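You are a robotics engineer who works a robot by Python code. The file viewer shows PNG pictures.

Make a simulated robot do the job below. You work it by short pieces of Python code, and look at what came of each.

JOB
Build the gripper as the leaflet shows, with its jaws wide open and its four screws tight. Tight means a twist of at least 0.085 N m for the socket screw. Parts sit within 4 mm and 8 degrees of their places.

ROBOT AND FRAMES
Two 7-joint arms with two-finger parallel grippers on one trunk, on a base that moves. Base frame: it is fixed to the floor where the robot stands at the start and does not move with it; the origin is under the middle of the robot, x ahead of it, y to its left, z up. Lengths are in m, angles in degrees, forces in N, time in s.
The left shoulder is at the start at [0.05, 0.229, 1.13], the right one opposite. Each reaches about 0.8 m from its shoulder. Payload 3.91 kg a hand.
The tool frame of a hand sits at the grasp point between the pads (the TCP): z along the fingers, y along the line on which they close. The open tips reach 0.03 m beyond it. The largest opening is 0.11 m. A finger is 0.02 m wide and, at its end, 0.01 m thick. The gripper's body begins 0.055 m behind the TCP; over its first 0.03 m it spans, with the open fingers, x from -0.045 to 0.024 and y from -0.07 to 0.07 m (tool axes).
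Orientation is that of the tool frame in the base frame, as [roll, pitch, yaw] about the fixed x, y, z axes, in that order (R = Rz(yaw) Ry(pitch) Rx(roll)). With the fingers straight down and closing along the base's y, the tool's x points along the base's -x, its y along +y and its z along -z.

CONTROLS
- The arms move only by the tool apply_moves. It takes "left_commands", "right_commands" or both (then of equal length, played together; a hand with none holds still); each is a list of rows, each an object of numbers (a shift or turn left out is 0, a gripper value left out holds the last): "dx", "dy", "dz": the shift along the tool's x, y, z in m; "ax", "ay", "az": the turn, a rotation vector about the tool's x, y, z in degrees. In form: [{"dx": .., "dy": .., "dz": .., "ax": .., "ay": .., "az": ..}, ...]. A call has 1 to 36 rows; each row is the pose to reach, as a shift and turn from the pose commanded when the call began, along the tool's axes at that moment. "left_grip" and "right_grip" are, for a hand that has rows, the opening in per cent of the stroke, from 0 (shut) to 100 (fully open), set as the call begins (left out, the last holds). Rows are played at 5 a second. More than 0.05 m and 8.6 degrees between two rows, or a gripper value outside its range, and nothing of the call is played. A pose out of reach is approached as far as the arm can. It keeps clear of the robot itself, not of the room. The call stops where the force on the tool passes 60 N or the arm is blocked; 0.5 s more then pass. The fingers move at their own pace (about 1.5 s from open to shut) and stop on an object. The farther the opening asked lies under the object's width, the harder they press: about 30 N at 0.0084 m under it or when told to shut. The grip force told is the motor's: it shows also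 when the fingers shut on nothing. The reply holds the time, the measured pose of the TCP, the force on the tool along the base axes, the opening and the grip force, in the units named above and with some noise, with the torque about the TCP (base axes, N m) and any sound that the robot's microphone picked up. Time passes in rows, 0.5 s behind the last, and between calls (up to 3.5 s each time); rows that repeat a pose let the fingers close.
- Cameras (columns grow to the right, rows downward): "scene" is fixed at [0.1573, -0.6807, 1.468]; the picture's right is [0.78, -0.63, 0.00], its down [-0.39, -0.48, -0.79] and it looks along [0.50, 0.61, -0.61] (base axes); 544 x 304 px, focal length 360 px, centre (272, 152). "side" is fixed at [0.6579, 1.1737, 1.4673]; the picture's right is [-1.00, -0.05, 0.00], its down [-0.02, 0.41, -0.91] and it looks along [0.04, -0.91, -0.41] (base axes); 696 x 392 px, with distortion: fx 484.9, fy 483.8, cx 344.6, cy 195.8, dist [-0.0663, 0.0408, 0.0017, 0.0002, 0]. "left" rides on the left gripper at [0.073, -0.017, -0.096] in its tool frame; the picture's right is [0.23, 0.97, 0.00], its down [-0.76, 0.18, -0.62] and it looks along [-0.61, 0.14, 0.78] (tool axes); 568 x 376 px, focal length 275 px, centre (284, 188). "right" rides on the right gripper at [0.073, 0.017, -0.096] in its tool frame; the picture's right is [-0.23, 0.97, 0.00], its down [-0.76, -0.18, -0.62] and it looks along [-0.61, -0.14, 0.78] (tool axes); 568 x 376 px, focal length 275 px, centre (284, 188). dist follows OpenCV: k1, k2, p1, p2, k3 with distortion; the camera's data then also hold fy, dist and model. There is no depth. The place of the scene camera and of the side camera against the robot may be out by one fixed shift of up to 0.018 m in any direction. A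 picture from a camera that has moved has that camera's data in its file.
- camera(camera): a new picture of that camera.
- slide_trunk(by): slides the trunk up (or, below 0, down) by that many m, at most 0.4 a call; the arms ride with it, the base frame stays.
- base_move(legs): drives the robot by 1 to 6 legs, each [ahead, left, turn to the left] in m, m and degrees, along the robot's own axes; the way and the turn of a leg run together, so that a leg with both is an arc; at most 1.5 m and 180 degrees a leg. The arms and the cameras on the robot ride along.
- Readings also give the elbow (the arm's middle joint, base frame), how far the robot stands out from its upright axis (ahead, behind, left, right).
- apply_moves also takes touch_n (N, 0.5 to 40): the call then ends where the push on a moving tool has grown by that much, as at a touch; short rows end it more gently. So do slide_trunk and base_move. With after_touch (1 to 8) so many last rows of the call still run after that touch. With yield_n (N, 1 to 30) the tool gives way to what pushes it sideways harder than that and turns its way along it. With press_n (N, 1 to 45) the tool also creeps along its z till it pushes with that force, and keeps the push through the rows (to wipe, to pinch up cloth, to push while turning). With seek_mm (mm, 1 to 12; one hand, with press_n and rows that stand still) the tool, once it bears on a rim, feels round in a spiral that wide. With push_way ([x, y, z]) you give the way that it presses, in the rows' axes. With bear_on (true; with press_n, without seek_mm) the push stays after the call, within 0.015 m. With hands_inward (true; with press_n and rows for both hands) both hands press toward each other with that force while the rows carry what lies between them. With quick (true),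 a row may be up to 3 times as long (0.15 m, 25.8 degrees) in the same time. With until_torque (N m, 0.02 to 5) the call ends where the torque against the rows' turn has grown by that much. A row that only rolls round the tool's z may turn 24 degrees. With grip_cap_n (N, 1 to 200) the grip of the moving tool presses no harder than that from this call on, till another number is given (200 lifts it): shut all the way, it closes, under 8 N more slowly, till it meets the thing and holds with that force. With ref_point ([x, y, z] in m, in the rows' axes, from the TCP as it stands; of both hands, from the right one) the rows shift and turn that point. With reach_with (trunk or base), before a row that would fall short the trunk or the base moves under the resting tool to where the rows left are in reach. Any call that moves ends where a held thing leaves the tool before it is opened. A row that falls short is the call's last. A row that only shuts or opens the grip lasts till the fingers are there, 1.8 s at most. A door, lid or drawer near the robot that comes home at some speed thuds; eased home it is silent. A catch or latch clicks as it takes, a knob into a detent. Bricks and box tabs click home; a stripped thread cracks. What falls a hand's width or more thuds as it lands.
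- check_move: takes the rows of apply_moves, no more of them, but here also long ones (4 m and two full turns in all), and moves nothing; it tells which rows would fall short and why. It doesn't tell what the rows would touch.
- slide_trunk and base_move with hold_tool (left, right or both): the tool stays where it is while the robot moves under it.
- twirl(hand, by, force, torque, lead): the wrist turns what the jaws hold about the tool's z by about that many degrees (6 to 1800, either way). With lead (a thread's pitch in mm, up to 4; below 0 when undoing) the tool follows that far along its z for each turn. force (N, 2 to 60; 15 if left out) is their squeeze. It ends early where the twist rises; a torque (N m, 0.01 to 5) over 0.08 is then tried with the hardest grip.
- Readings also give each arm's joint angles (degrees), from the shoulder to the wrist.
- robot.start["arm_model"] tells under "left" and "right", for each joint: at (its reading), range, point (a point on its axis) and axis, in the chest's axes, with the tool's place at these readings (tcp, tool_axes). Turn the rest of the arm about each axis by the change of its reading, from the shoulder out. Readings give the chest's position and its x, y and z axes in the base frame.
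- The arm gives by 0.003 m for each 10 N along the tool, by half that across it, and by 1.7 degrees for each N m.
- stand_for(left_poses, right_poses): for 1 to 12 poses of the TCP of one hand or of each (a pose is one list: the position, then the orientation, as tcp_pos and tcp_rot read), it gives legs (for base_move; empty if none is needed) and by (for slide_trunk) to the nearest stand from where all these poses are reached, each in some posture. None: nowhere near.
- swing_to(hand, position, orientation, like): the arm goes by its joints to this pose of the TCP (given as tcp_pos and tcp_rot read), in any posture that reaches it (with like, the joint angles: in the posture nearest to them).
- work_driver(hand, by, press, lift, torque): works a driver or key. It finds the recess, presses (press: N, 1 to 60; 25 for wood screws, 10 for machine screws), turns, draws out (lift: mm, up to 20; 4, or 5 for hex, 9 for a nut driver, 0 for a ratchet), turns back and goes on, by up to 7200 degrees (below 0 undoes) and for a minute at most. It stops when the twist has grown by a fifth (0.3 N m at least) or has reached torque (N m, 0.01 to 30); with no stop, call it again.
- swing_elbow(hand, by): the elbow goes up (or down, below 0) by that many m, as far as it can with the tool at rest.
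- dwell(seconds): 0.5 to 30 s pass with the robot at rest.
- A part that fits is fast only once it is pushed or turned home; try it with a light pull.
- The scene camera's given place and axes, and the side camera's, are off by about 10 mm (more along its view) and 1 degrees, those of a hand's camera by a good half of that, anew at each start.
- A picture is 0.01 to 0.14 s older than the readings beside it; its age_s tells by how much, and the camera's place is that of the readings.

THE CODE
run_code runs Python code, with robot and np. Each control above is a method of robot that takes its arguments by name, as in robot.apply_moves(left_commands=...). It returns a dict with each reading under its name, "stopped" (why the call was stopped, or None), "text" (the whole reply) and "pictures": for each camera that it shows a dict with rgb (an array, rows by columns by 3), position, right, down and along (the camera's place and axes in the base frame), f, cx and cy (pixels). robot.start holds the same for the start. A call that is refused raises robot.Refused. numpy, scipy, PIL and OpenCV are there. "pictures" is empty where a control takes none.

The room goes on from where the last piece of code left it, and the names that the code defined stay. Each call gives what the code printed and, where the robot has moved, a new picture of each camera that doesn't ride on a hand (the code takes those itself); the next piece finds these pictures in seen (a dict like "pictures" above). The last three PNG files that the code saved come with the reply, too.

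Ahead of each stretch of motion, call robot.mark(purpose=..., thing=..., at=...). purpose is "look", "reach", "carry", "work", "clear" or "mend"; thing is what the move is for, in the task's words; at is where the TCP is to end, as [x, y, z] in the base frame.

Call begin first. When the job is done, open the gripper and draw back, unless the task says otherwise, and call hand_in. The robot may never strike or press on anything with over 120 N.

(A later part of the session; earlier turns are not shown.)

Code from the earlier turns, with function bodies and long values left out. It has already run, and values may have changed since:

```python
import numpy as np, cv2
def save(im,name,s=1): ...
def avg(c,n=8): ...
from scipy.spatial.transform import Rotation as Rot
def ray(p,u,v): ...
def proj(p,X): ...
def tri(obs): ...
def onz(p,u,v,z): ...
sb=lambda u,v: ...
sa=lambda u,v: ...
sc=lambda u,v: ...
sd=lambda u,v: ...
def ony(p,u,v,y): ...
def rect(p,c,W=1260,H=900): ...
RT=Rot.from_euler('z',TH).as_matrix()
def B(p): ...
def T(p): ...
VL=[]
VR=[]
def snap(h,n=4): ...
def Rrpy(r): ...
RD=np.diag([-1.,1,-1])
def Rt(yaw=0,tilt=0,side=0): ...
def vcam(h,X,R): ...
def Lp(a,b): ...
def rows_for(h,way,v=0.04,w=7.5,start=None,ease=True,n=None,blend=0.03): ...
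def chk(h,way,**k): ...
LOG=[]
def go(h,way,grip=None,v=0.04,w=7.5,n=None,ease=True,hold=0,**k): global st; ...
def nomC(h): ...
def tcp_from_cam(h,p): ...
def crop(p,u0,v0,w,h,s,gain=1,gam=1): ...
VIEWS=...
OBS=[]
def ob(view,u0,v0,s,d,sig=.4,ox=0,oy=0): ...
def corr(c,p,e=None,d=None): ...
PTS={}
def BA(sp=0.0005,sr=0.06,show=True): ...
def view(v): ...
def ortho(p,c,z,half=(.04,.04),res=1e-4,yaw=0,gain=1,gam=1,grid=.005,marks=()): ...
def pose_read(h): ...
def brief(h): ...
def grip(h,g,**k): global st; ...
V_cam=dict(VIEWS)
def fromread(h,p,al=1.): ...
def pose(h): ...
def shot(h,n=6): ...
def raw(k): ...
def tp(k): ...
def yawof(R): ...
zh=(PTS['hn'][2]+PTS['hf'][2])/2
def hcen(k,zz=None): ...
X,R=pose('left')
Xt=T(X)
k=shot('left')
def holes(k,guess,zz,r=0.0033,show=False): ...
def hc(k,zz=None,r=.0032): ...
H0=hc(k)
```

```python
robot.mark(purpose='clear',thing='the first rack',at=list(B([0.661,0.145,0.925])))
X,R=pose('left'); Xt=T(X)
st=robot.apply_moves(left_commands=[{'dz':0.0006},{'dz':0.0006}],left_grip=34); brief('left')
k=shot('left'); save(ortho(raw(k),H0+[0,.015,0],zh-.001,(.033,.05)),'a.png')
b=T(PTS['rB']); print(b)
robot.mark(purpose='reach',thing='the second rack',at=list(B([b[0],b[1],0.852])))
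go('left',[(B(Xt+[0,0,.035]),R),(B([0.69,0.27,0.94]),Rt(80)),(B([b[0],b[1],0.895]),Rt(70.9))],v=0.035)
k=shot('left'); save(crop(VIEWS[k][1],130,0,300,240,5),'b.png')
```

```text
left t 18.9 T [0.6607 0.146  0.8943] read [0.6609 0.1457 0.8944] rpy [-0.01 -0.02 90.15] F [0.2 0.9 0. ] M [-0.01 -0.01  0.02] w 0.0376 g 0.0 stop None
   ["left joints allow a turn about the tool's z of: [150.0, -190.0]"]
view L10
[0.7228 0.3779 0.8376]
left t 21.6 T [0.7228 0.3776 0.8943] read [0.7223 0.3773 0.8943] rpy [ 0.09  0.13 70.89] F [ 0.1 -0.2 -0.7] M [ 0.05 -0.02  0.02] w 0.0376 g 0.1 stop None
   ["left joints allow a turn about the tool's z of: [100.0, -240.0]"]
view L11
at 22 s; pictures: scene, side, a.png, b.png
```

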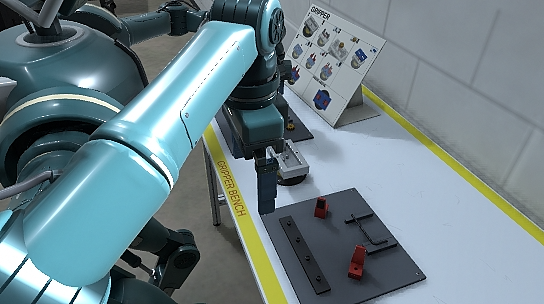

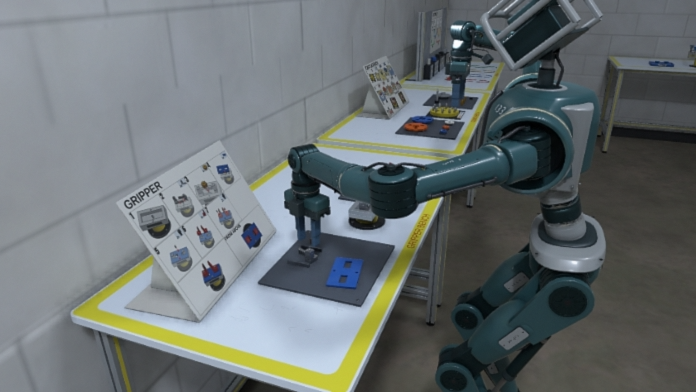

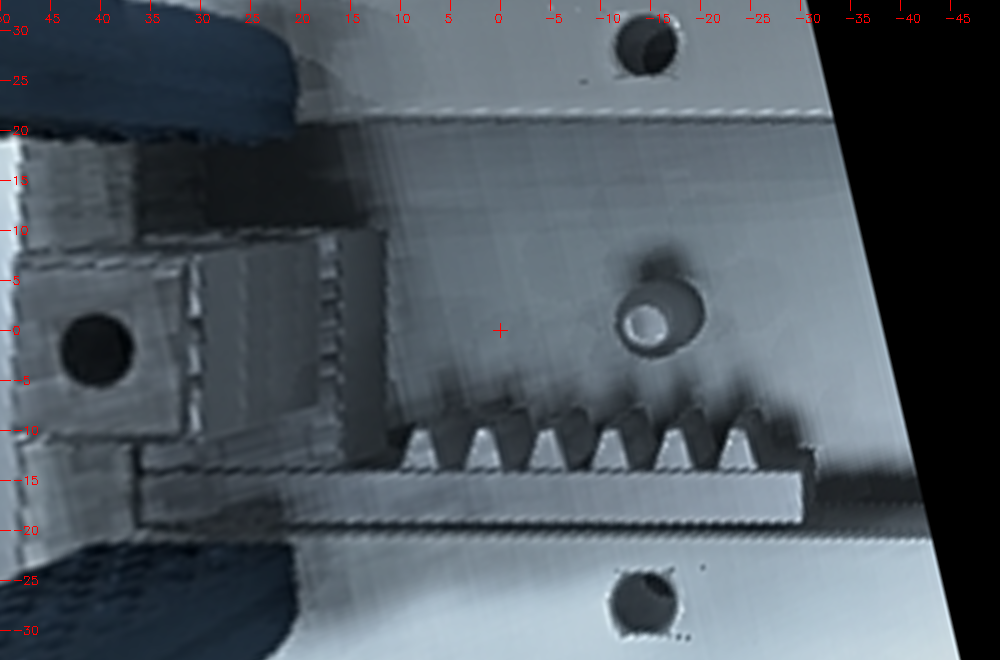

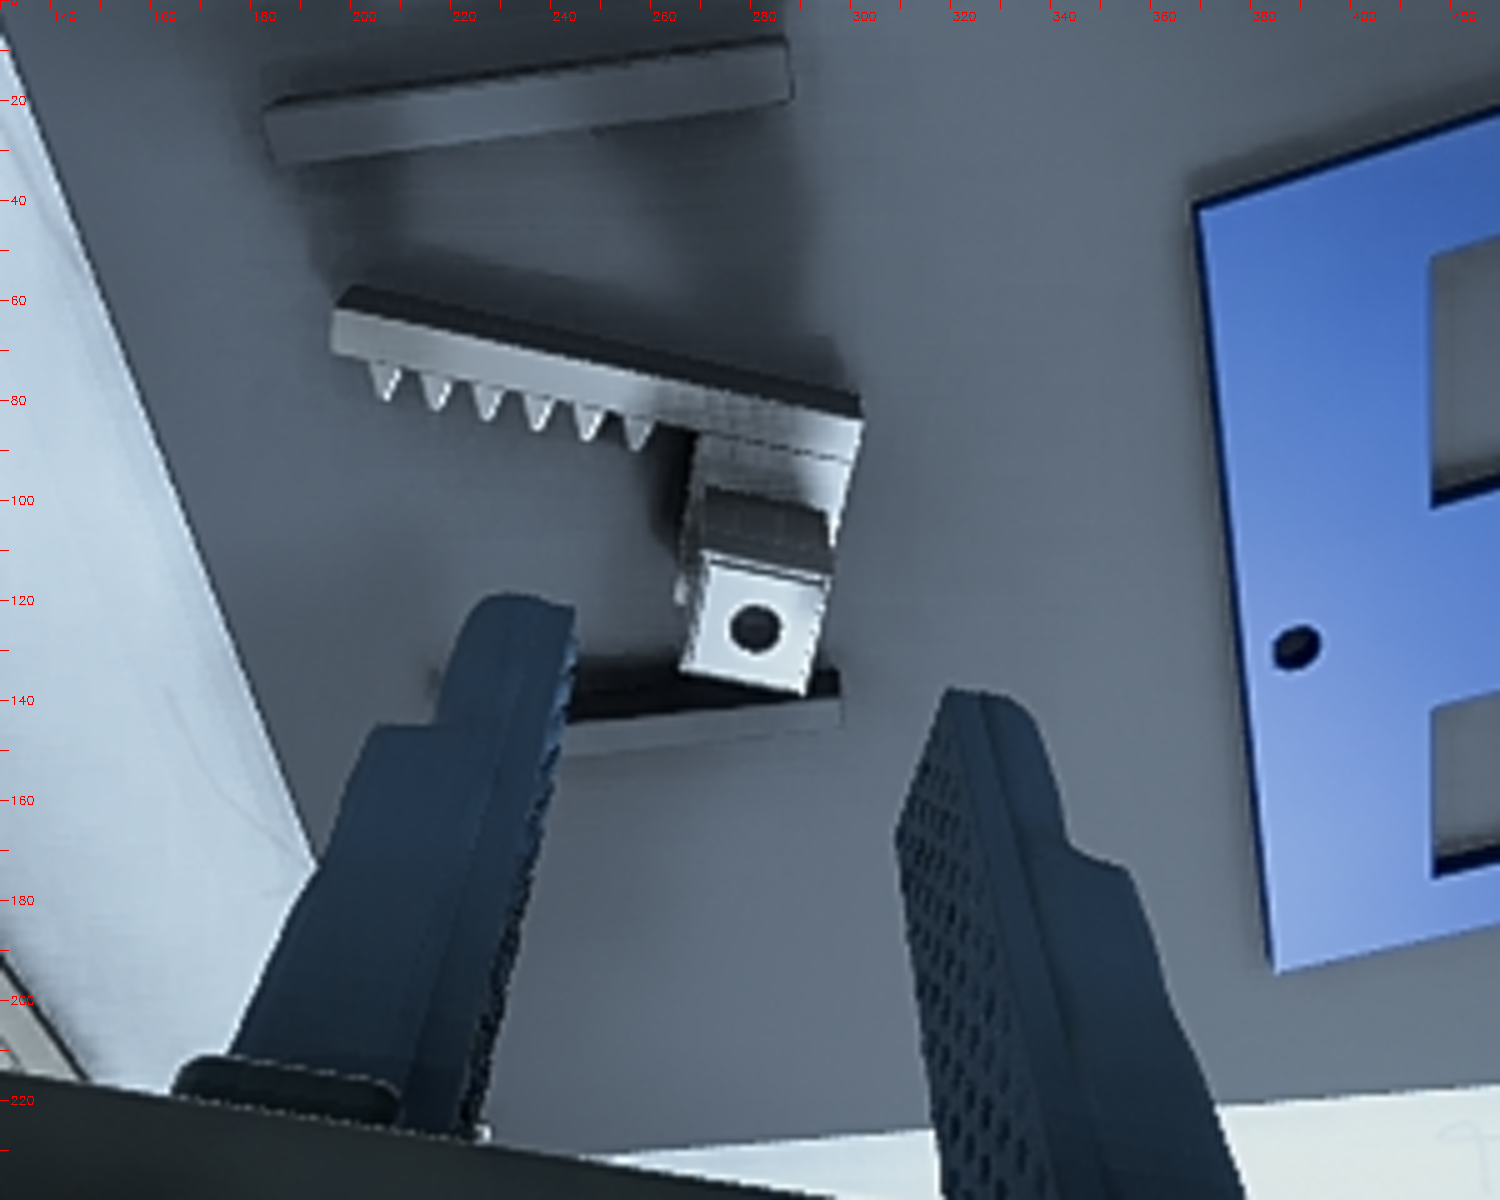

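```python
ob('L11',130,0,5,dict(rB=(756,628),cfr=(1200,209),cfl=(1276,973),chf=(1297,647)),sig=.3)
BA(sp=.0005,sr=.05); print({n:T(PTS[n]) for n in ('hn','hf','pin','rA','rA2','rB','gear','mnr','chf')})
zh=(PTS['hn'][2]+PTS['hf'][2])/2
b=T(onz(raw('L11'),130+756/5,628/5,0.8380)); print(b)
p1=T(onz(raw('L11'),130+333/5,309/5,0.8150)); p2=T(onz(raw('L11'),130+864/5,420/5,0.8150)); d=p1-p2; print(np.degrees(np.arctan2(d[1],d[0])),np.linalg.norm(d))
```

```text
cost 65.89492449293127 127 tip [-0.0003  0.    ]
left [ 1.7  3.1 -1.3] [0.31 0.3  0.3 ] +- [0.4 0.7 0.9] [0.13 0.11 0.12]
right [ 0. -0.  0.] [0. 0. 0.] +- [4. 4. 4.] [0.6 0.6 0.6]
scene [-4.5 11.3 27.8] [ 0.34 -0.27 -0.6 ] +- [5.  5.9 6.6] [0.32 0.28 0.34]
side [-5.8  3.3 -7.7] [-0.35 -0.03  0.86] +- [9.  9.5 9. ] [0.43 0.39 0.64]
{'D': [0.0, 0.0, 0.0], 'L0': [0.5, 0.2, -0.3], 'L1': [0.3, 0.2, -0.1], 'L11': [0.2, -0.3, -0.0], 'L3': [-0.2, 0.7, -0.3], 'L4': [-0.6, 0.6, 0.6], 'L5': [0.2, -0.2, 0.0], 'L7': [-0.5, -0.3, -0.0], 'L8': [0.5, -0.5, -0.0], 'S': [0.0, 0.0, -0.0]}
{'hn': array([0.6345, 0.1036, 0.8591]), 'hf': array([0.6896, 0.1036, 0.8586]), 'pin': array([0.662 , 0.1037, 0.8578]), 'rA': array([0.6771, 0.2822, 0.8381]), 'rA2': array([0.6094, 0.2968, 0.8398]), 'rB': array([0.7219, 0.3777, 0.8386]), 'gear': array([0.749 , 0.2864, 0.8156]), 'mnr': array([0.5537, 0.2354, 0.8062]), 'chf': array([0.6456, 0.4027, 0.8099])}
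[0.7216 0.3782 0.838 ]
-17.65681185478802 0.06598077190929673
at 22 s; pictures: none, as the robot has not moved
```

```python
R=Rt(72.3)
go('left',[(B([b[0],b[1],0.875]),R),(B([b[0],b[1],0.852]),R)],v=0.015)
k=shot('left'); save(crop(VIEWS[k][1],130,0,300,240,4),'b.png'); print(proj(raw(k),B(b)))
```

```text
left t 22.8 T [0.7212 0.3803 0.8509] read [0.7211 0.3803 0.8508] rpy [ 0.1  -0.17 72.2 ] F [ 0.1 -1.6 -0.5] M [0.01 0.   0.03] w 0.0376 g 0.0 stop None
   ["left joints allow a turn about the tool's z of: [100.0, -240.0]"]
view L12
[[277.5372 160.3713]]
at 23 s; pictures: scene, side, b.png
```

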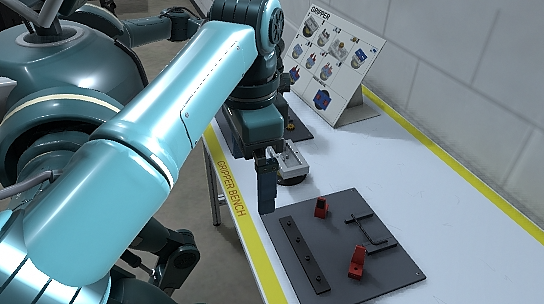

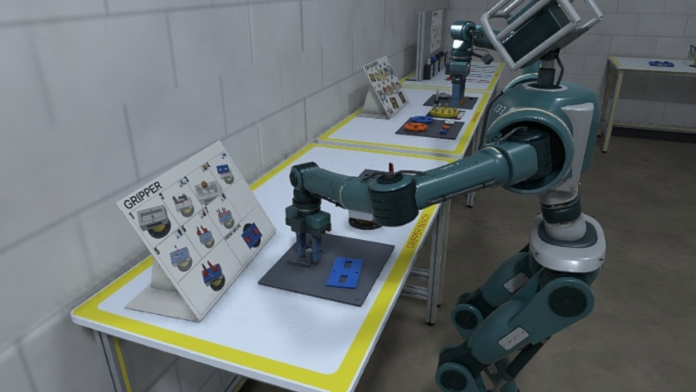

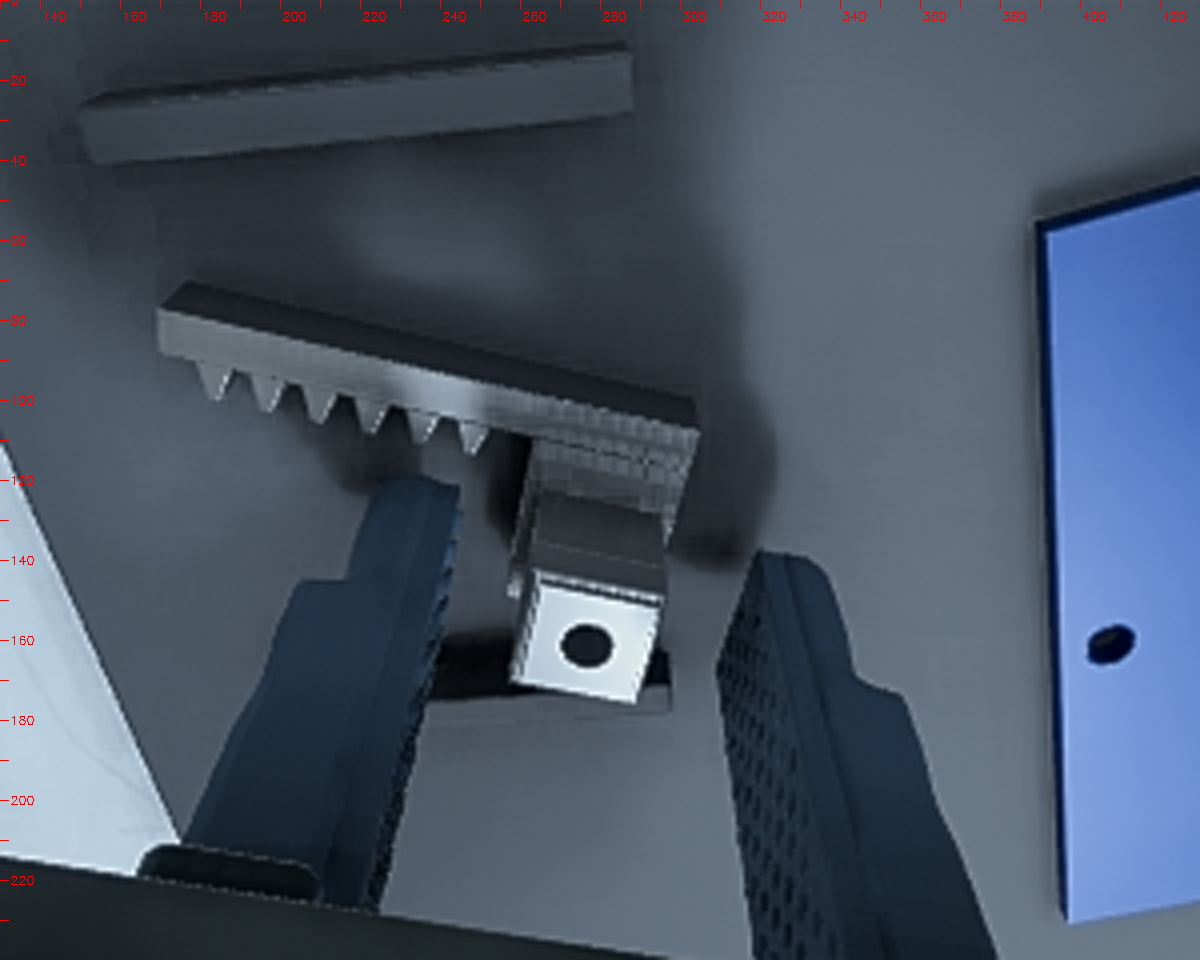

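```python
ob('L12',130,0,4,dict(rB=(587,646),cfr=(1046,232),cfl=(1069,924),chf=(1111,644)),sig=.3)
grip('left',0)
k=shot('left'); X,R=tp(k); Xt=T(X)
save(ortho(raw(k),Xt+[0.02,0,0],0.8155,(.03,.045),yaw=yawof(R),gain=1.4),'a.png')
if 0.013<st['left_width']<0.018:
    way=[(B(Xt+[0,0,.03]),R),(B([0.712,0.33,0.935]),Rt(95)),(B([0.685,0.19,0.952]),Rt(140)),(B([0.663,0.085,0.945]),Rt(173)),(B([0.660,0.066,0.915]),Rt(180))]
    r=chk('left',way,v=0.035)
    if 'every row' in r['text']:
        robot.mark(purpose='carry',thing='the second rack',at=list(B([0.662,0.063,0.893])))
        go('left',way,v=0.035)
        k=shot('left'); save(crop(VIEWS[k][1],100,0,340,240,4),'b.png')
```

```text
left t 23.5 T [0.7212 0.3802 0.8509] read [0.7211 0.3802 0.8508] rpy [ 0.1  -0.17 72.2 ] F [-0.9  0.6  0. ] M [-0.05  0.02 -0.01] w 0.0156 g 30.3 stop None
   ["left joints allow a turn about the tool's z of: [100.0, -240.0]"]
view L13
every row is in reach
left t 27.4 T [0.6613 0.0647 0.9187] read [0.6614 0.0648 0.9191] rpy [   0.21    0.39 -179.91] F [-0.7 -0.2 -2.1] M [-0.    0.01  0.01] w 0.0156 g 29.8 stop None
   ["left joints allow a turn about the tool's z of: [240.0, -100.0]"]
view L14
at 27 s; pictures: scene, side, a.png, b.png
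```

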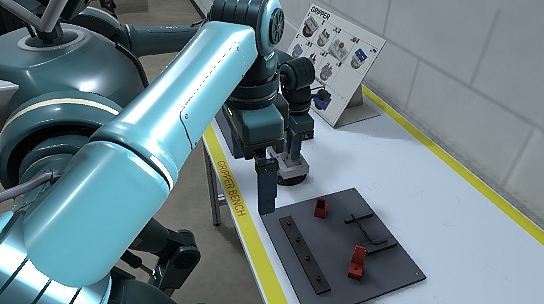

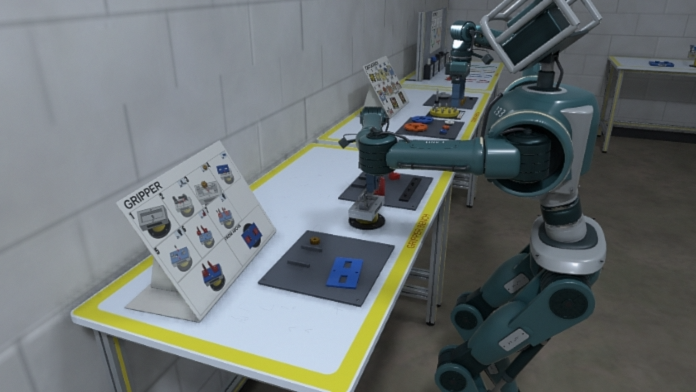

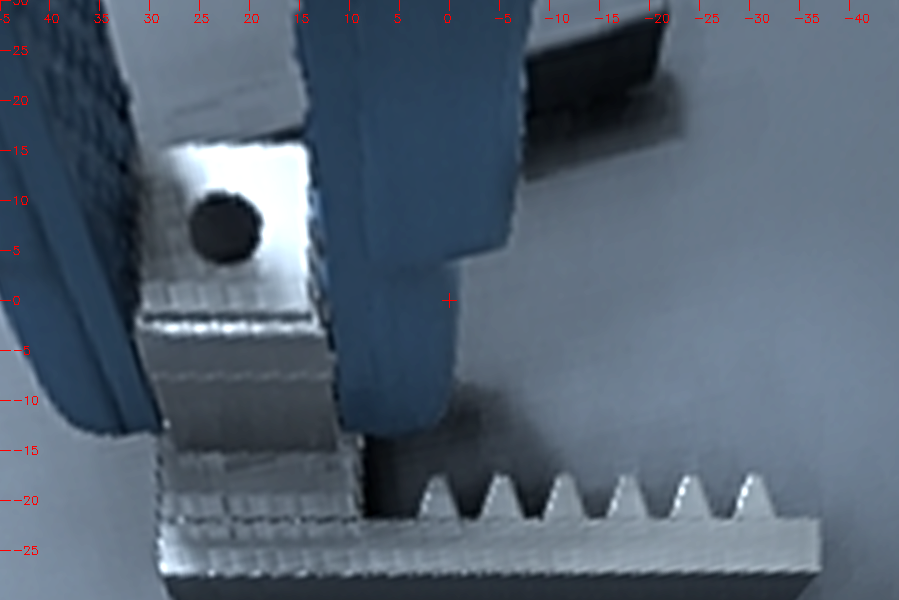

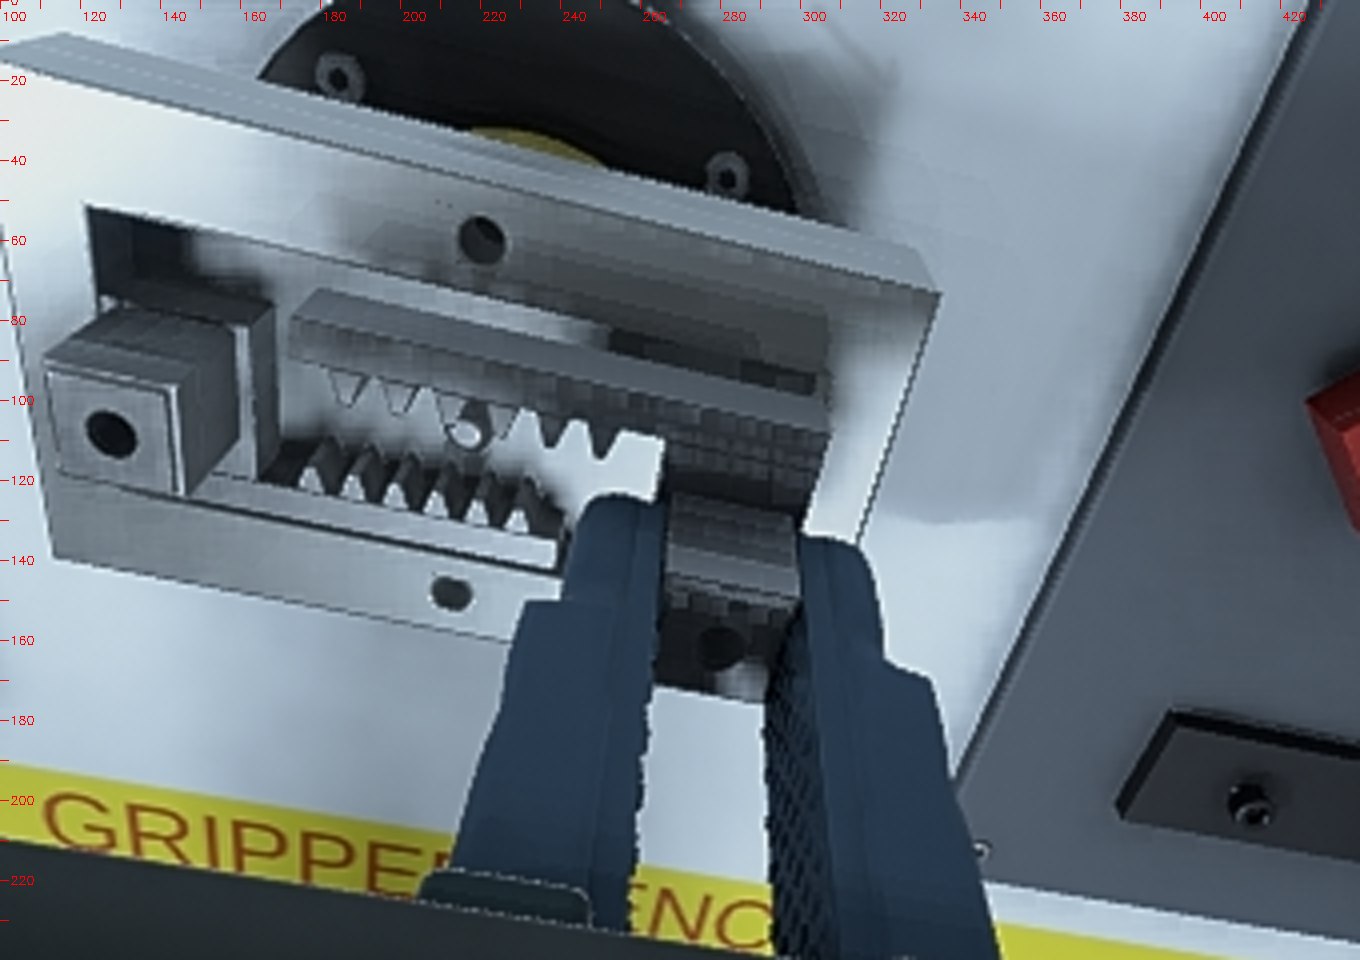

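```python
ob('L14',100,0,4,dict(hf=(482,240),hn=(451,594),pin=(466,433),pfl=(85,204),ofr=(942,294),onl=(55,558)),sig=.3)
BA(sp=.0005,sr=.05); print({n:T(PTS[n]) for n in ('hn','hf','pin','rA','rA2','rB','gear','mnr','chf')})
zh=(PTS['hn'][2]+PTS['hf'][2])/2
H0=hc('L14'); print(T(pose('left')[0]))
save(ortho(raw('L14'),H0,zh-.001,(.04,.07)),'a.png')
```

```text
cost 74.02719938871098 147 tip [-0.0002  0.    ]
left [ 1.8  3.  -1.6] [0.25 0.28 0.26] +- [0.3 0.7 0.9] [0.12 0.1  0.11]
right [ 0. -0.  0.] [0. 0. 0.] +- [4. 4. 4.] [0.6 0.6 0.6]
scene [-4.1 11.6 27.3] [ 0.37 -0.28 -0.65] +- [4.9 5.6 6.3] [0.31 0.27 0.33]
side [-5.6  3.6 -8.6] [-0.33 -0.04  0.85] +- [9.  9.5 9. ] [0.43 0.39 0.64]
{'D': [0.0, 0.0, 0.0], 'L0': [0.3, 0.2, -0.4], 'L1': [0.2, 0.1, 0.1], 'L11': [0.3, -0.1, -0.1], 'L12': [-0.2, -0.5, 0.1], 'L14': [0.2, 0.3, -0.3], 'L3': [-0.2, 0.7, -0.1], 'L4': [-0.5, 0.6, 0.6], 'L5': [0.2, -0.2, -0.0], 'L7': [-0.5, -0.3, -0.0], 'L8': [0.4, -0.6, -0.0], 'S': [0.0, 0.0, -0.0]}
{'hn': array([0.6345, 0.1034, 0.8593]), 'hf': array([0.6896, 0.1034, 0.8588]), 'pin': array([0.662 , 0.1034, 0.8583]), 'rA': array([0.6771, 0.2822, 0.8383]), 'rA2': array([0.6093, 0.2968, 0.8399]), 'rB': array([0.722 , 0.3777, 0.8388]), 'gear': array([0.7491, 0.2864, 0.8158]), 'mnr': array([0.5537, 0.2353, 0.8063]), 'chf': array([0.6455, 0.4028, 0.81  ])}
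centre [0.6617 0.1031 0.859 ] dist 0.0553 yaw 0.1 tcp rel [-0.0004 -0.0385  0.0596]
[0.6613 0.0647 0.9187]
at 27 s; pictures: a.png
```

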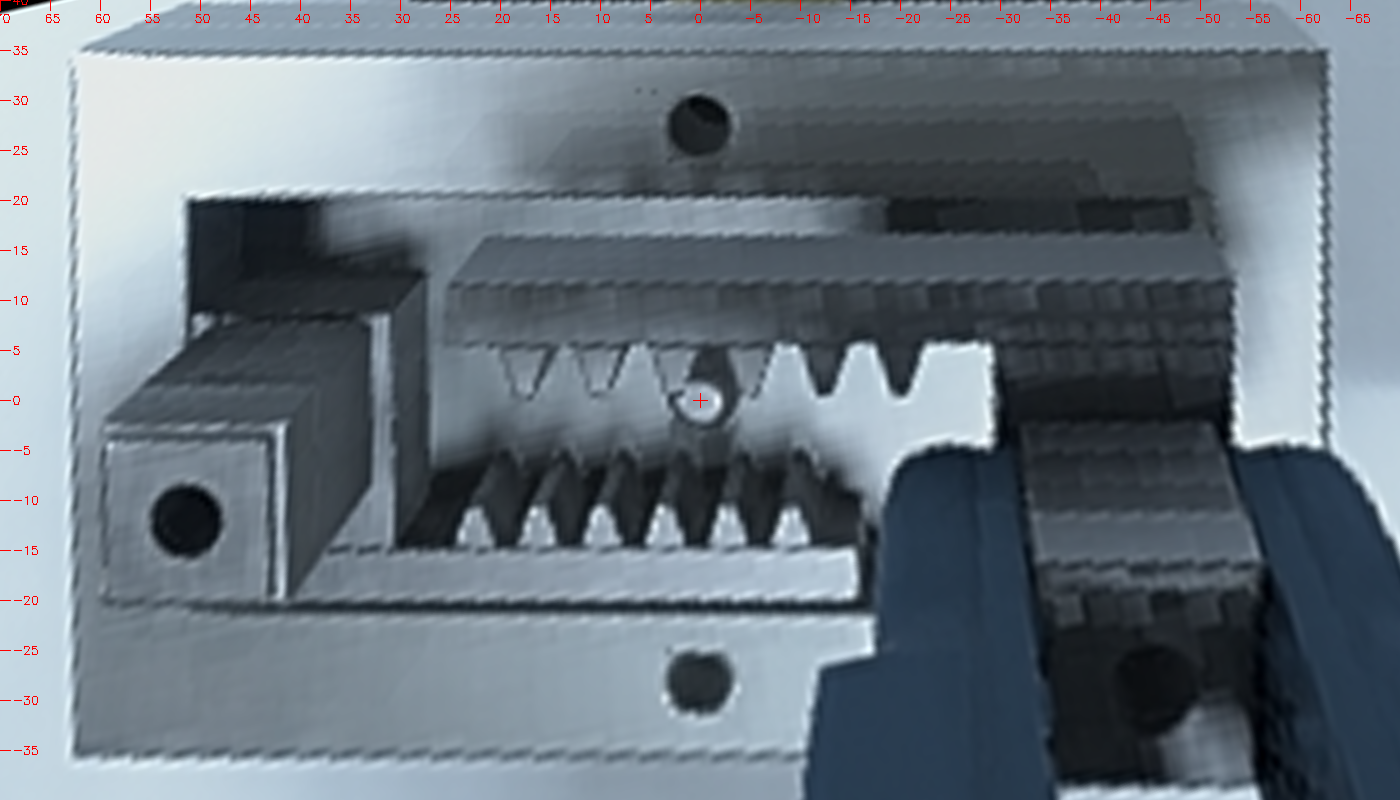

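```python
go('left',[(B([H0[0]-.0032,H0[1]-.0383,0.909]),Rt(180.1)),(B([H0[0]-.0032,H0[1]-.0383,0.8905]),Rt(180.1))],v=0.004,touch_n=4)
k=shot('left'); H0=hc(k)
save(ortho(raw(k),H0,zh-.001,(.04,.07)),'a.png')
```

```text
left t 29.8 T [0.6593 0.0653 0.8929] read [0.6595 0.0653 0.8931] rpy [   0.03   -0.02 -179.97] F [-0.1  0.5 -0.2] M [-0.04 -0.06  0.  ] w 0.0156 g 29.7 stop stopped in row 9 (left hand): the force on the tool changed by as much as was asked; the commanded pose now lies on the row's line, as far along as the tool got
   ["left joints allow a turn about the tool's z of: [240.0, -100.0]", "stopped in row 9 (left hand): the force on the tool changed by as much as was asked; the commanded pose now lies on the row's line, as far along as the tool got"]
view L15
centre [0.6614 0.1033 0.859 ] dist 0.0549 yaw 0.0 tcp rel [-0.0021 -0.0381  0.0339]
at 30 s; pictures: scene, side, a.png
```

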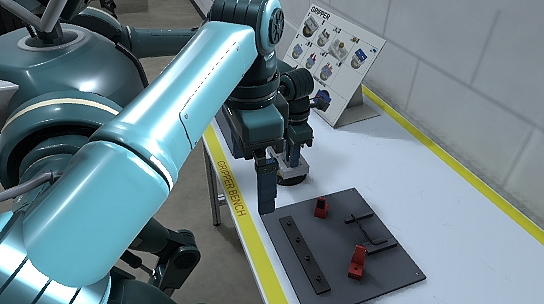

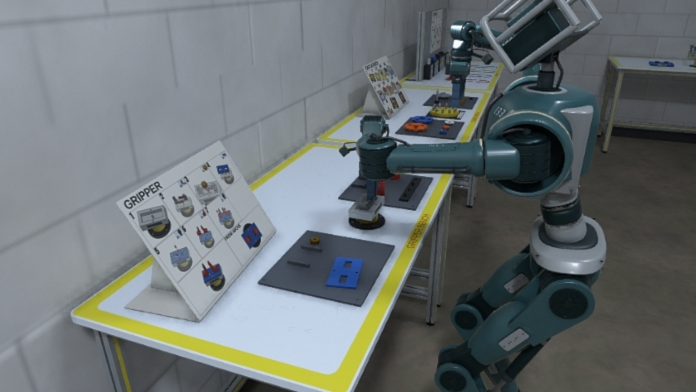

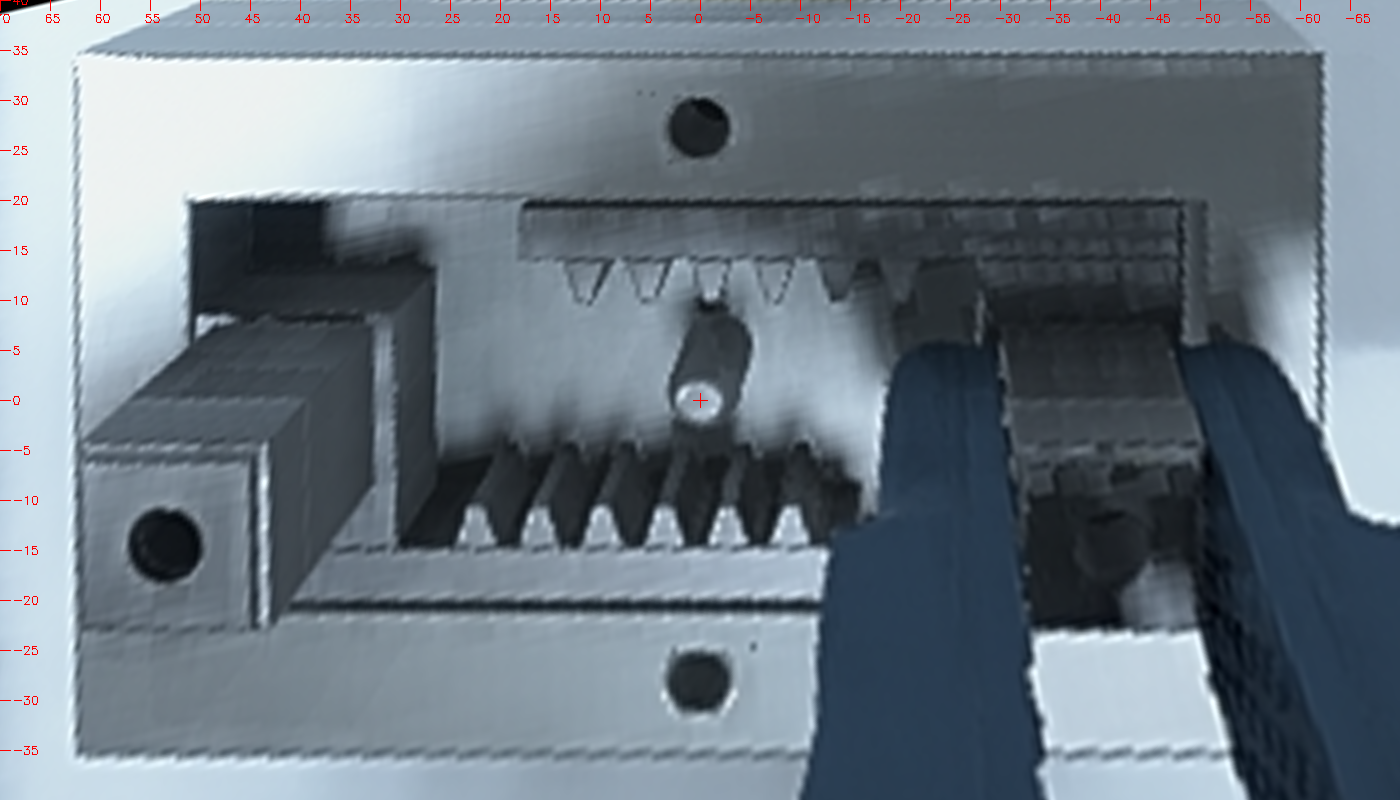

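```python
X,R=pose('left'); Xt=T(X)
go('left',[(B(Xt+[.001,-.0014,.0001]),R),(B(Xt+[.001,-.0028,.0001]),R)],v=0.0009,touch_n=3,ease=False)
k=shot('left'); H0=hc(k)
save(ortho(raw(k),H0,zh-.001,(.04,.07)),'a.png')
```

```text
left t 30.9 T [0.6596 0.0622 0.894 ] read [0.6596 0.062  0.894 ] rpy [  -0.08   -0.09 -179.98] F [-0.3  1.7 -0.7] M [ 0.03  0.03 -0.02] w 0.0156 g 29.7 stop None
   ["left joints allow a turn about the tool's z of: [240.0, -100.0]"]
view L16
centre [0.6608 0.1029 0.859 ] dist 0.0553 yaw 0.0 tcp rel [-0.0012 -0.0408  0.035 ]
at 31 s; pictures: scene, side, a.png
```

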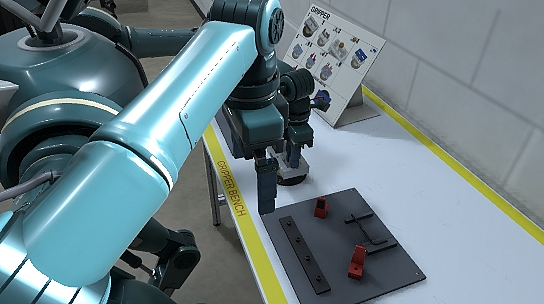

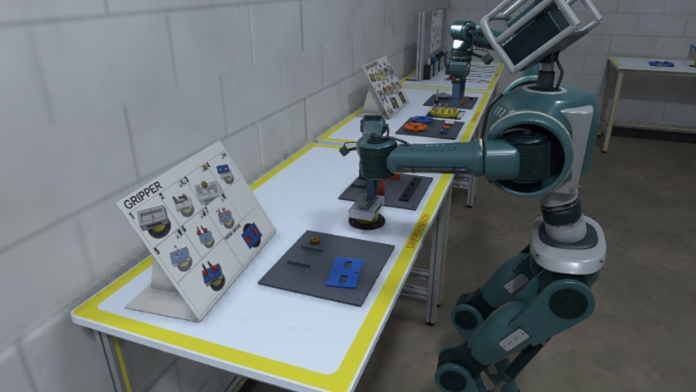

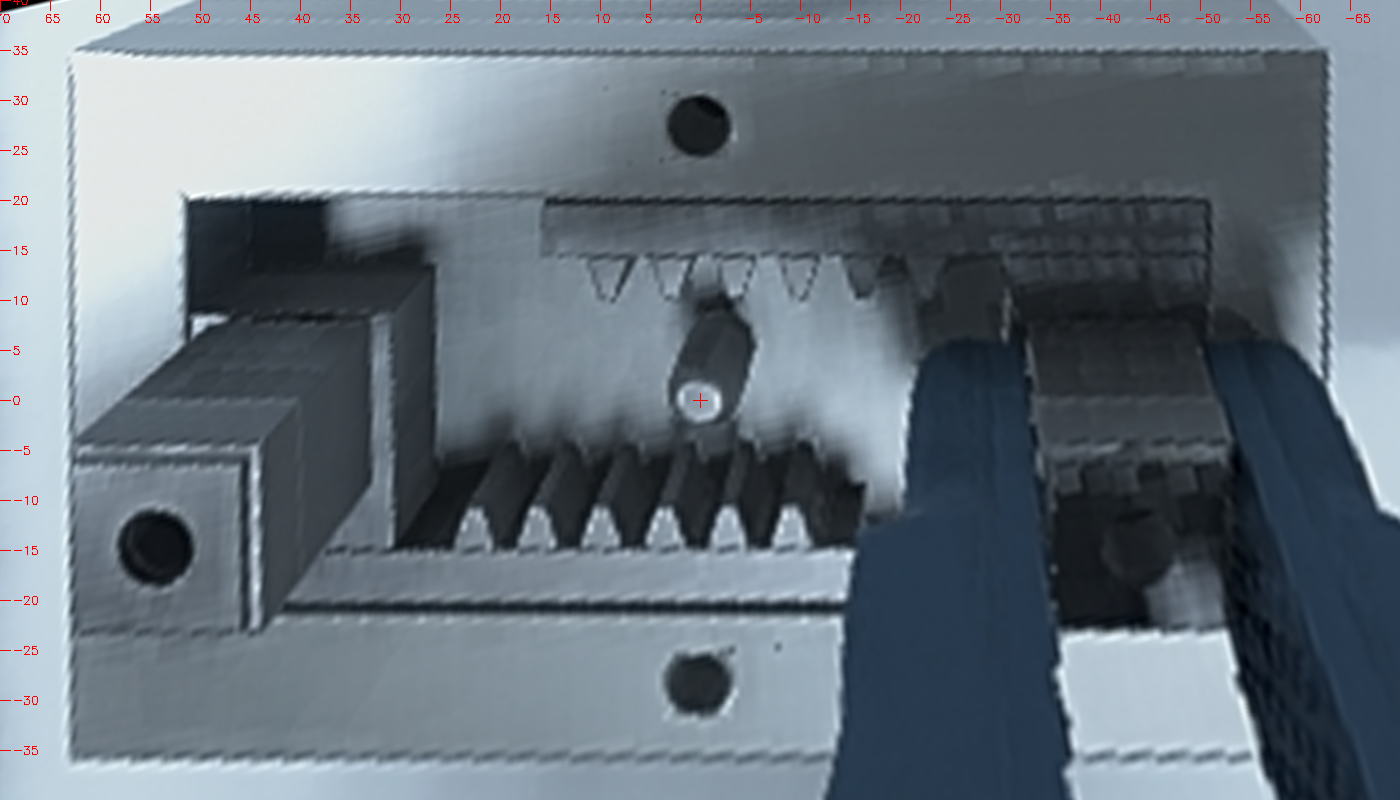

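```python
robot.mark(purpose='clear',thing='the second rack',at=list(B([0.66,0.062,0.935])))
st=robot.apply_moves(left_commands=[{'dz':0.0008},{'dz':0.0008}],left_grip=38); brief('left')
k=shot('left'); H0=hc(k)
save(ortho(raw(k),H0,zh-.001,(.04,.07)),'a.png')
def gear_fit(p,c,z,show=None):
    c=np.array(c[:2],float)
    im=ortho(p,c,z,(.02,.02),grid=0).astype(np.float32)
    g=(im[...,0]+im[...,1])/2-im[...,2]; g=np.clip(g,0,None)
    best=None
    th=np.radians(np.arange(0,360,1.5)); 
    for du in np.arange(-2,2.01,.2):
        for dv in np.arange(-2,2.01,.2):
            acc=0
            for r in (11.5,12.3,13):
                uu=du+r*np.cos(th); vv=dv+r*np.sin(th)
                s=cv2.remap(g,(199.5-vv*10).astype(np.float32)[None],(199.5-uu*10).astype(np.float32)[None],cv2.INTER_LINEAR)[0]
                acc=acc+(s*np.exp(12j*th)).mean()
            if best is None or abs(acc)>best[0]: best=(abs(acc),du,dv,np.degrees(np.angle(acc))/12)
    c2=c+np.array(best[1:3])*1e-3
    if show:
        marks=[c2+0.014*np.array([np.cos(a),np.sin(a)]) for a in np.radians(best[3]+30*np.arange(12))]+[c2]
        save(ortho(p,c,z,(.02,.02),res=5e-5,marks=marks),show)
    return c2,best[3],best[0]
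g=T(PTS['gear']); print(g,gear_fit(view('L3'),g,g[2],'b.png'))
```

```text
left t 31.9 T [0.6582 0.0625 0.8915] read [0.6577 0.0624 0.8914] rpy [  -0.09   -0.12 -179.97] F [-0.2 -0.5  0.1] M [ 0.01  0.03 -0.04] w 0.0418 g 0.1 stop None
   ["left joints allow a turn about the tool's z of: [240.0, -100.0]"]
view L17
centre [0.6616 0.1042 0.859 ] dist 0.0516 yaw -1.89 tcp rel [-0.0035 -0.0417  0.0324]
[0.7491 0.2864 0.8158] (array([0.7493, 0.286 ]), np.float64(7.84865617854759), np.float64(22.67579867653293))
at 32 s; pictures: scene, side, a.png, b.png
```

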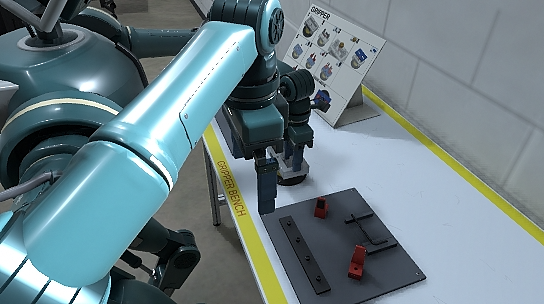

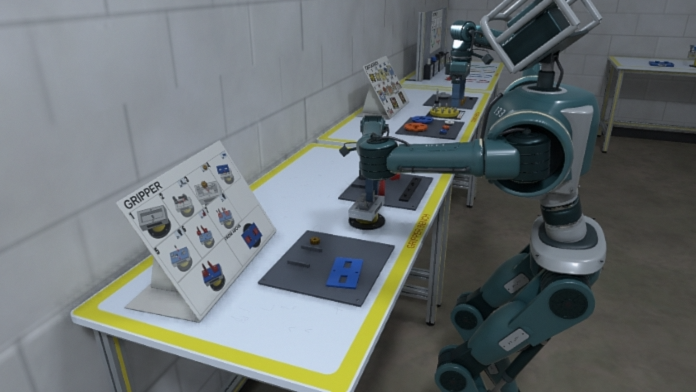

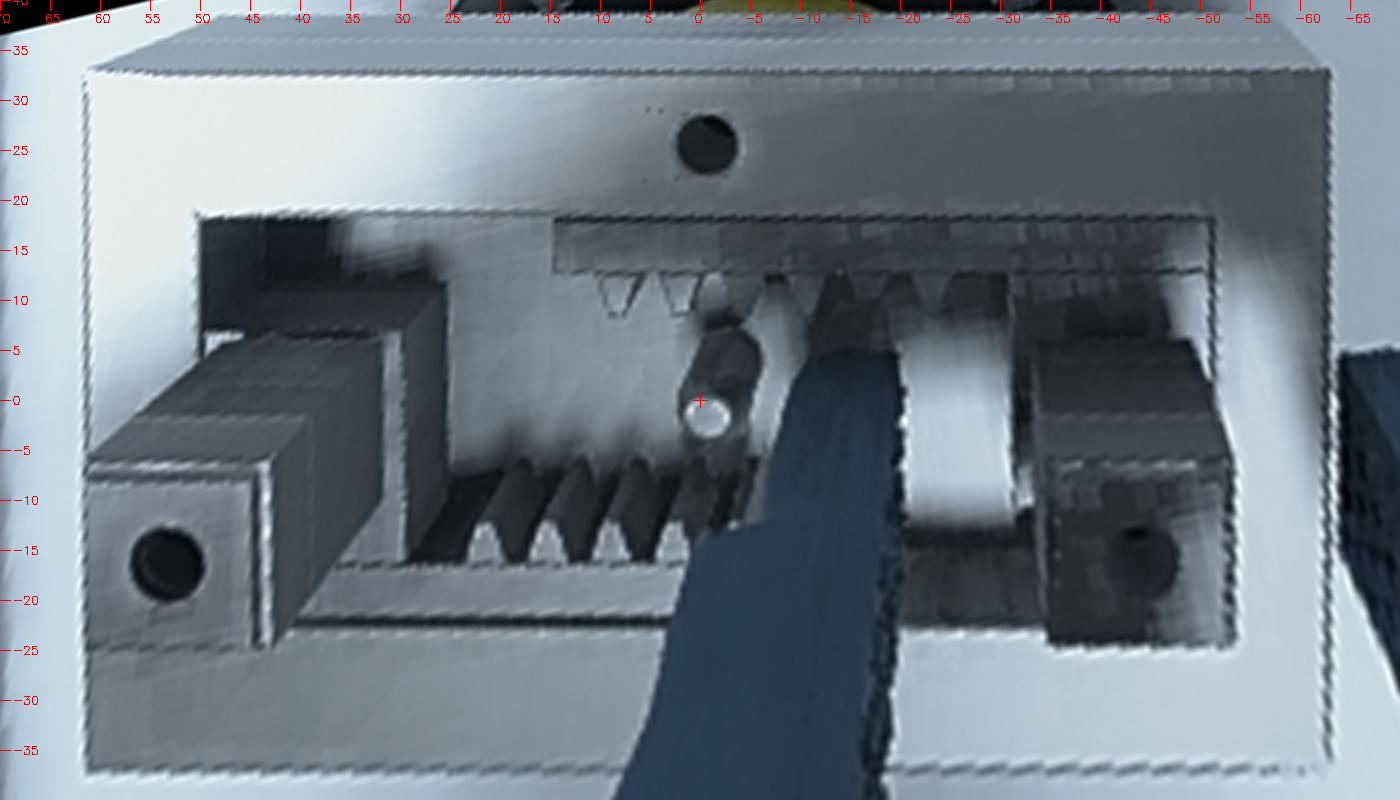

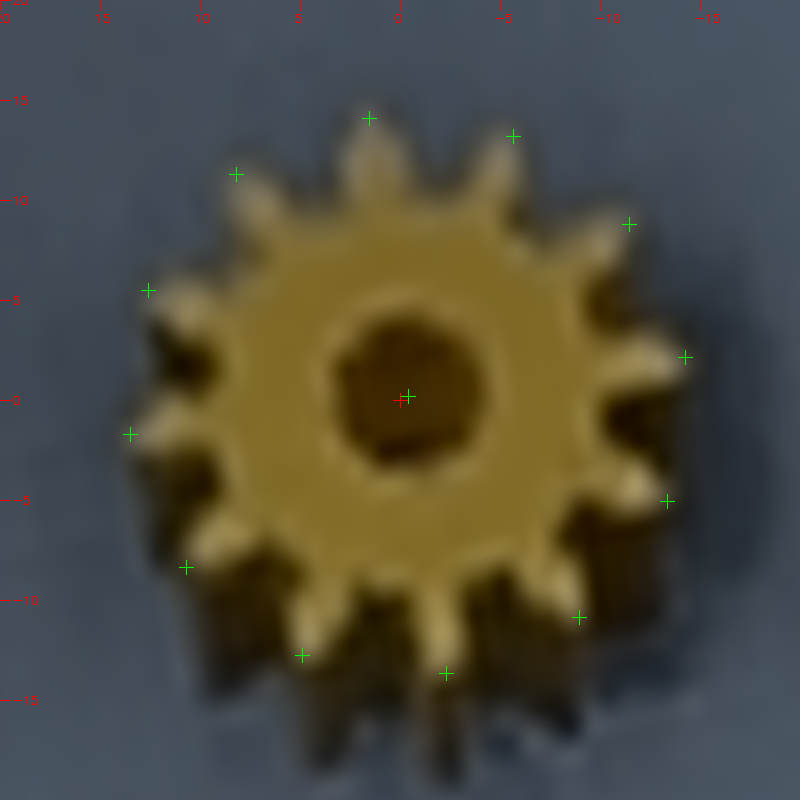

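```python
def meas(h):
    p=robot.camera(camera=h)['pictures'][h]; Xc,Rc=tcp_from_cam(h,p); Xr,Rr=pose_read(h); a=.6
    return Xc+(Xr-Xc)*a,Rc@Rot.from_rotvec(a*Rot.from_matrix(Rc.T@Rr).as_rotvec()).as_matrix()
KF={}
def kf_reset(h): X,R=meas(h); KF[h]=[X,R,np.eye(3)*.0007**2]
kf_reset('left');kf_reset('right')
KF['left'][0]=B([0.6617-.0012,0.1033-.0408,0.8922]); KF['left'][2]=np.eye(3)*.0004**2
def kf_step(h,row,stopped=False,free=None):
    X,R,Pm=KF[h]; d=R@np.array([row.get(k,0.) for k in('dx','dy','dz')]); rv=np.radians([row.get(k,0.) for k in('ax','ay','az')])
    dist=np.linalg.norm(d); ang=np.linalg.norm(rv)
    if dist<1e-6 and ang<1e-6 and not stopped: return
    Xp=X+d; Rp=R@Rot.from_rotvec(rv).as_matrix(); Pm=Pm+np.eye(3)*(.00015**2+(.002*dist)**2+(.0003*ang)**2)
    Xm,Rm=meas(h); kr=.35
    if stopped:
        if free is None: Pm=Pm+np.eye(3)*.01**2; kr=1
        else: f=np.asarray(free)/np.linalg.norm(free); Pm=Pm+np.outer(f,f)*.02**2
    inn=Xm-Xp
    if not stopped and np.linalg.norm(inn)>.004: print('  large innovation',T(inn)); Pm=Pm+np.eye(3)*.003**2
    K=Pm@np.linalg.inv(Pm+np.eye(3)*.0007**2)
    e=Rot.from_matrix(Rp.T@Rm).as_rotvec()
    if np.linalg.norm(e)>np.radians(.6): kr=1
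    KF[h]=[Xp+K@inn,Rp@Rot.from_rotvec(kr*e).as_matrix(),(np.eye(3)-K)@Pm]
def pose(h): return KF[h][0].copy(),KF[h][1].copy()
def play(h,rows,grip=None,**k):
    global st
    a={h+'_commands':rows}
    if grip is not None: a[h+'_grip']=grip
    R0=KF[h][1]
    st=robot.apply_moves(**a,**k); LOG.append({x:y for x,y in st.items() if x!='pictures'})
    special=any(x in k for x in('press_n','yield_n','seek_mm','ref_point','after_touch'))
    free=None
    if st['stopped'] and not special and 'until_torque' not in k:
        v=lambda r:np.array([r.get(x,0.) for x in('dx','dy','dz')])
        free=R0@(v(rows[-1])-(v(rows[-2]) if len(rows)>1 else 0))
        if np.linalg.norm(free)<1e-7: free=None
    kf_step(h,rows[-1],bool(st['stopped']) or special,free); brief(h); return st
def go(h,way,grip=None,v=0.04,w=7.5,n=None,ease=True,hold=0,**k):
    rows=rows_for(h,way,v=v,w=w,n=n,ease=ease); rows+=[rows[-1]]*hold
    return play(h,rows,grip,**k)
def grip(h,g,**k): return play(h,[{'dx':0.}],g,**k)
def brief(h):
    X,R=pose(h); e=Rot.from_matrix(RT.T@R@RD.T).as_euler('xyz',degrees=True)
    print(h,'t',st['clock'],'T',T(X),'meas',T(meas(h)[0]),'rpy',e.round(2),'F',T(st[h+'_wrist_force']).round(1),'M',T(st[h+'_ft_torque']).round(2),'w',st[h+'_width'],'g',st[h+'_gripper_force'],'j7',st[h+'_joint angles'][6])
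    extra=[l for l in st['text'].split('\n') if not l.startswith(('clock','left_','right_','trunk travel','robot x','stands out','chest','left joints','right joints'))]
    if extra: print('  ',extra)
def shot(h,n=6):
    p=snap(h,n); k=('L' if h=='left' else 'R')+str(len(VL if h=='left' else VR)); V_cam[k]=(h,p); q=dict(p); q.update(vcam(h,*pose(h))); VIEWS[k]=(h,q); print('view',k); return k
H0=np.array([0.6618,0.1034,zh])
X,R=pose('left'); Xt=T(X)
yg=112.8
robot.mark(purpose='reach',thing='the pinion',at=list(B([g[0],g[1],0.841])))
go('left',[(B(Xt+[0,0,.035]),R),(B([0.685,0.12,0.94]),Rt(160)),(B([0.735,0.25,0.915]),Rt(122)),(B([g[0],g[1],0.875]),Rt(yg))],v=0.035)
k=shot('left'); print(gear_fit(raw(k),g,g[2],'b.png')); save(crop(VIEWS[k][1],130,0,300,240,4),'a.png')
```

```text
left t 34.8 T [0.7476 0.2865 0.874 ] meas [0.7461 0.2866 0.873 ] rpy [  0.1    0.01 112.8 ] F [-0.6 -0.6  0.1] M [-0.    0.04  0.  ] w 0.0418 g 0.0 j7 -24.2
view L18
(array([0.7491, 0.2878]), np.float64(7.703518713791671), np.float64(57.56860803291128))
at 35 s; pictures: scene, side, b.png, a.png
```

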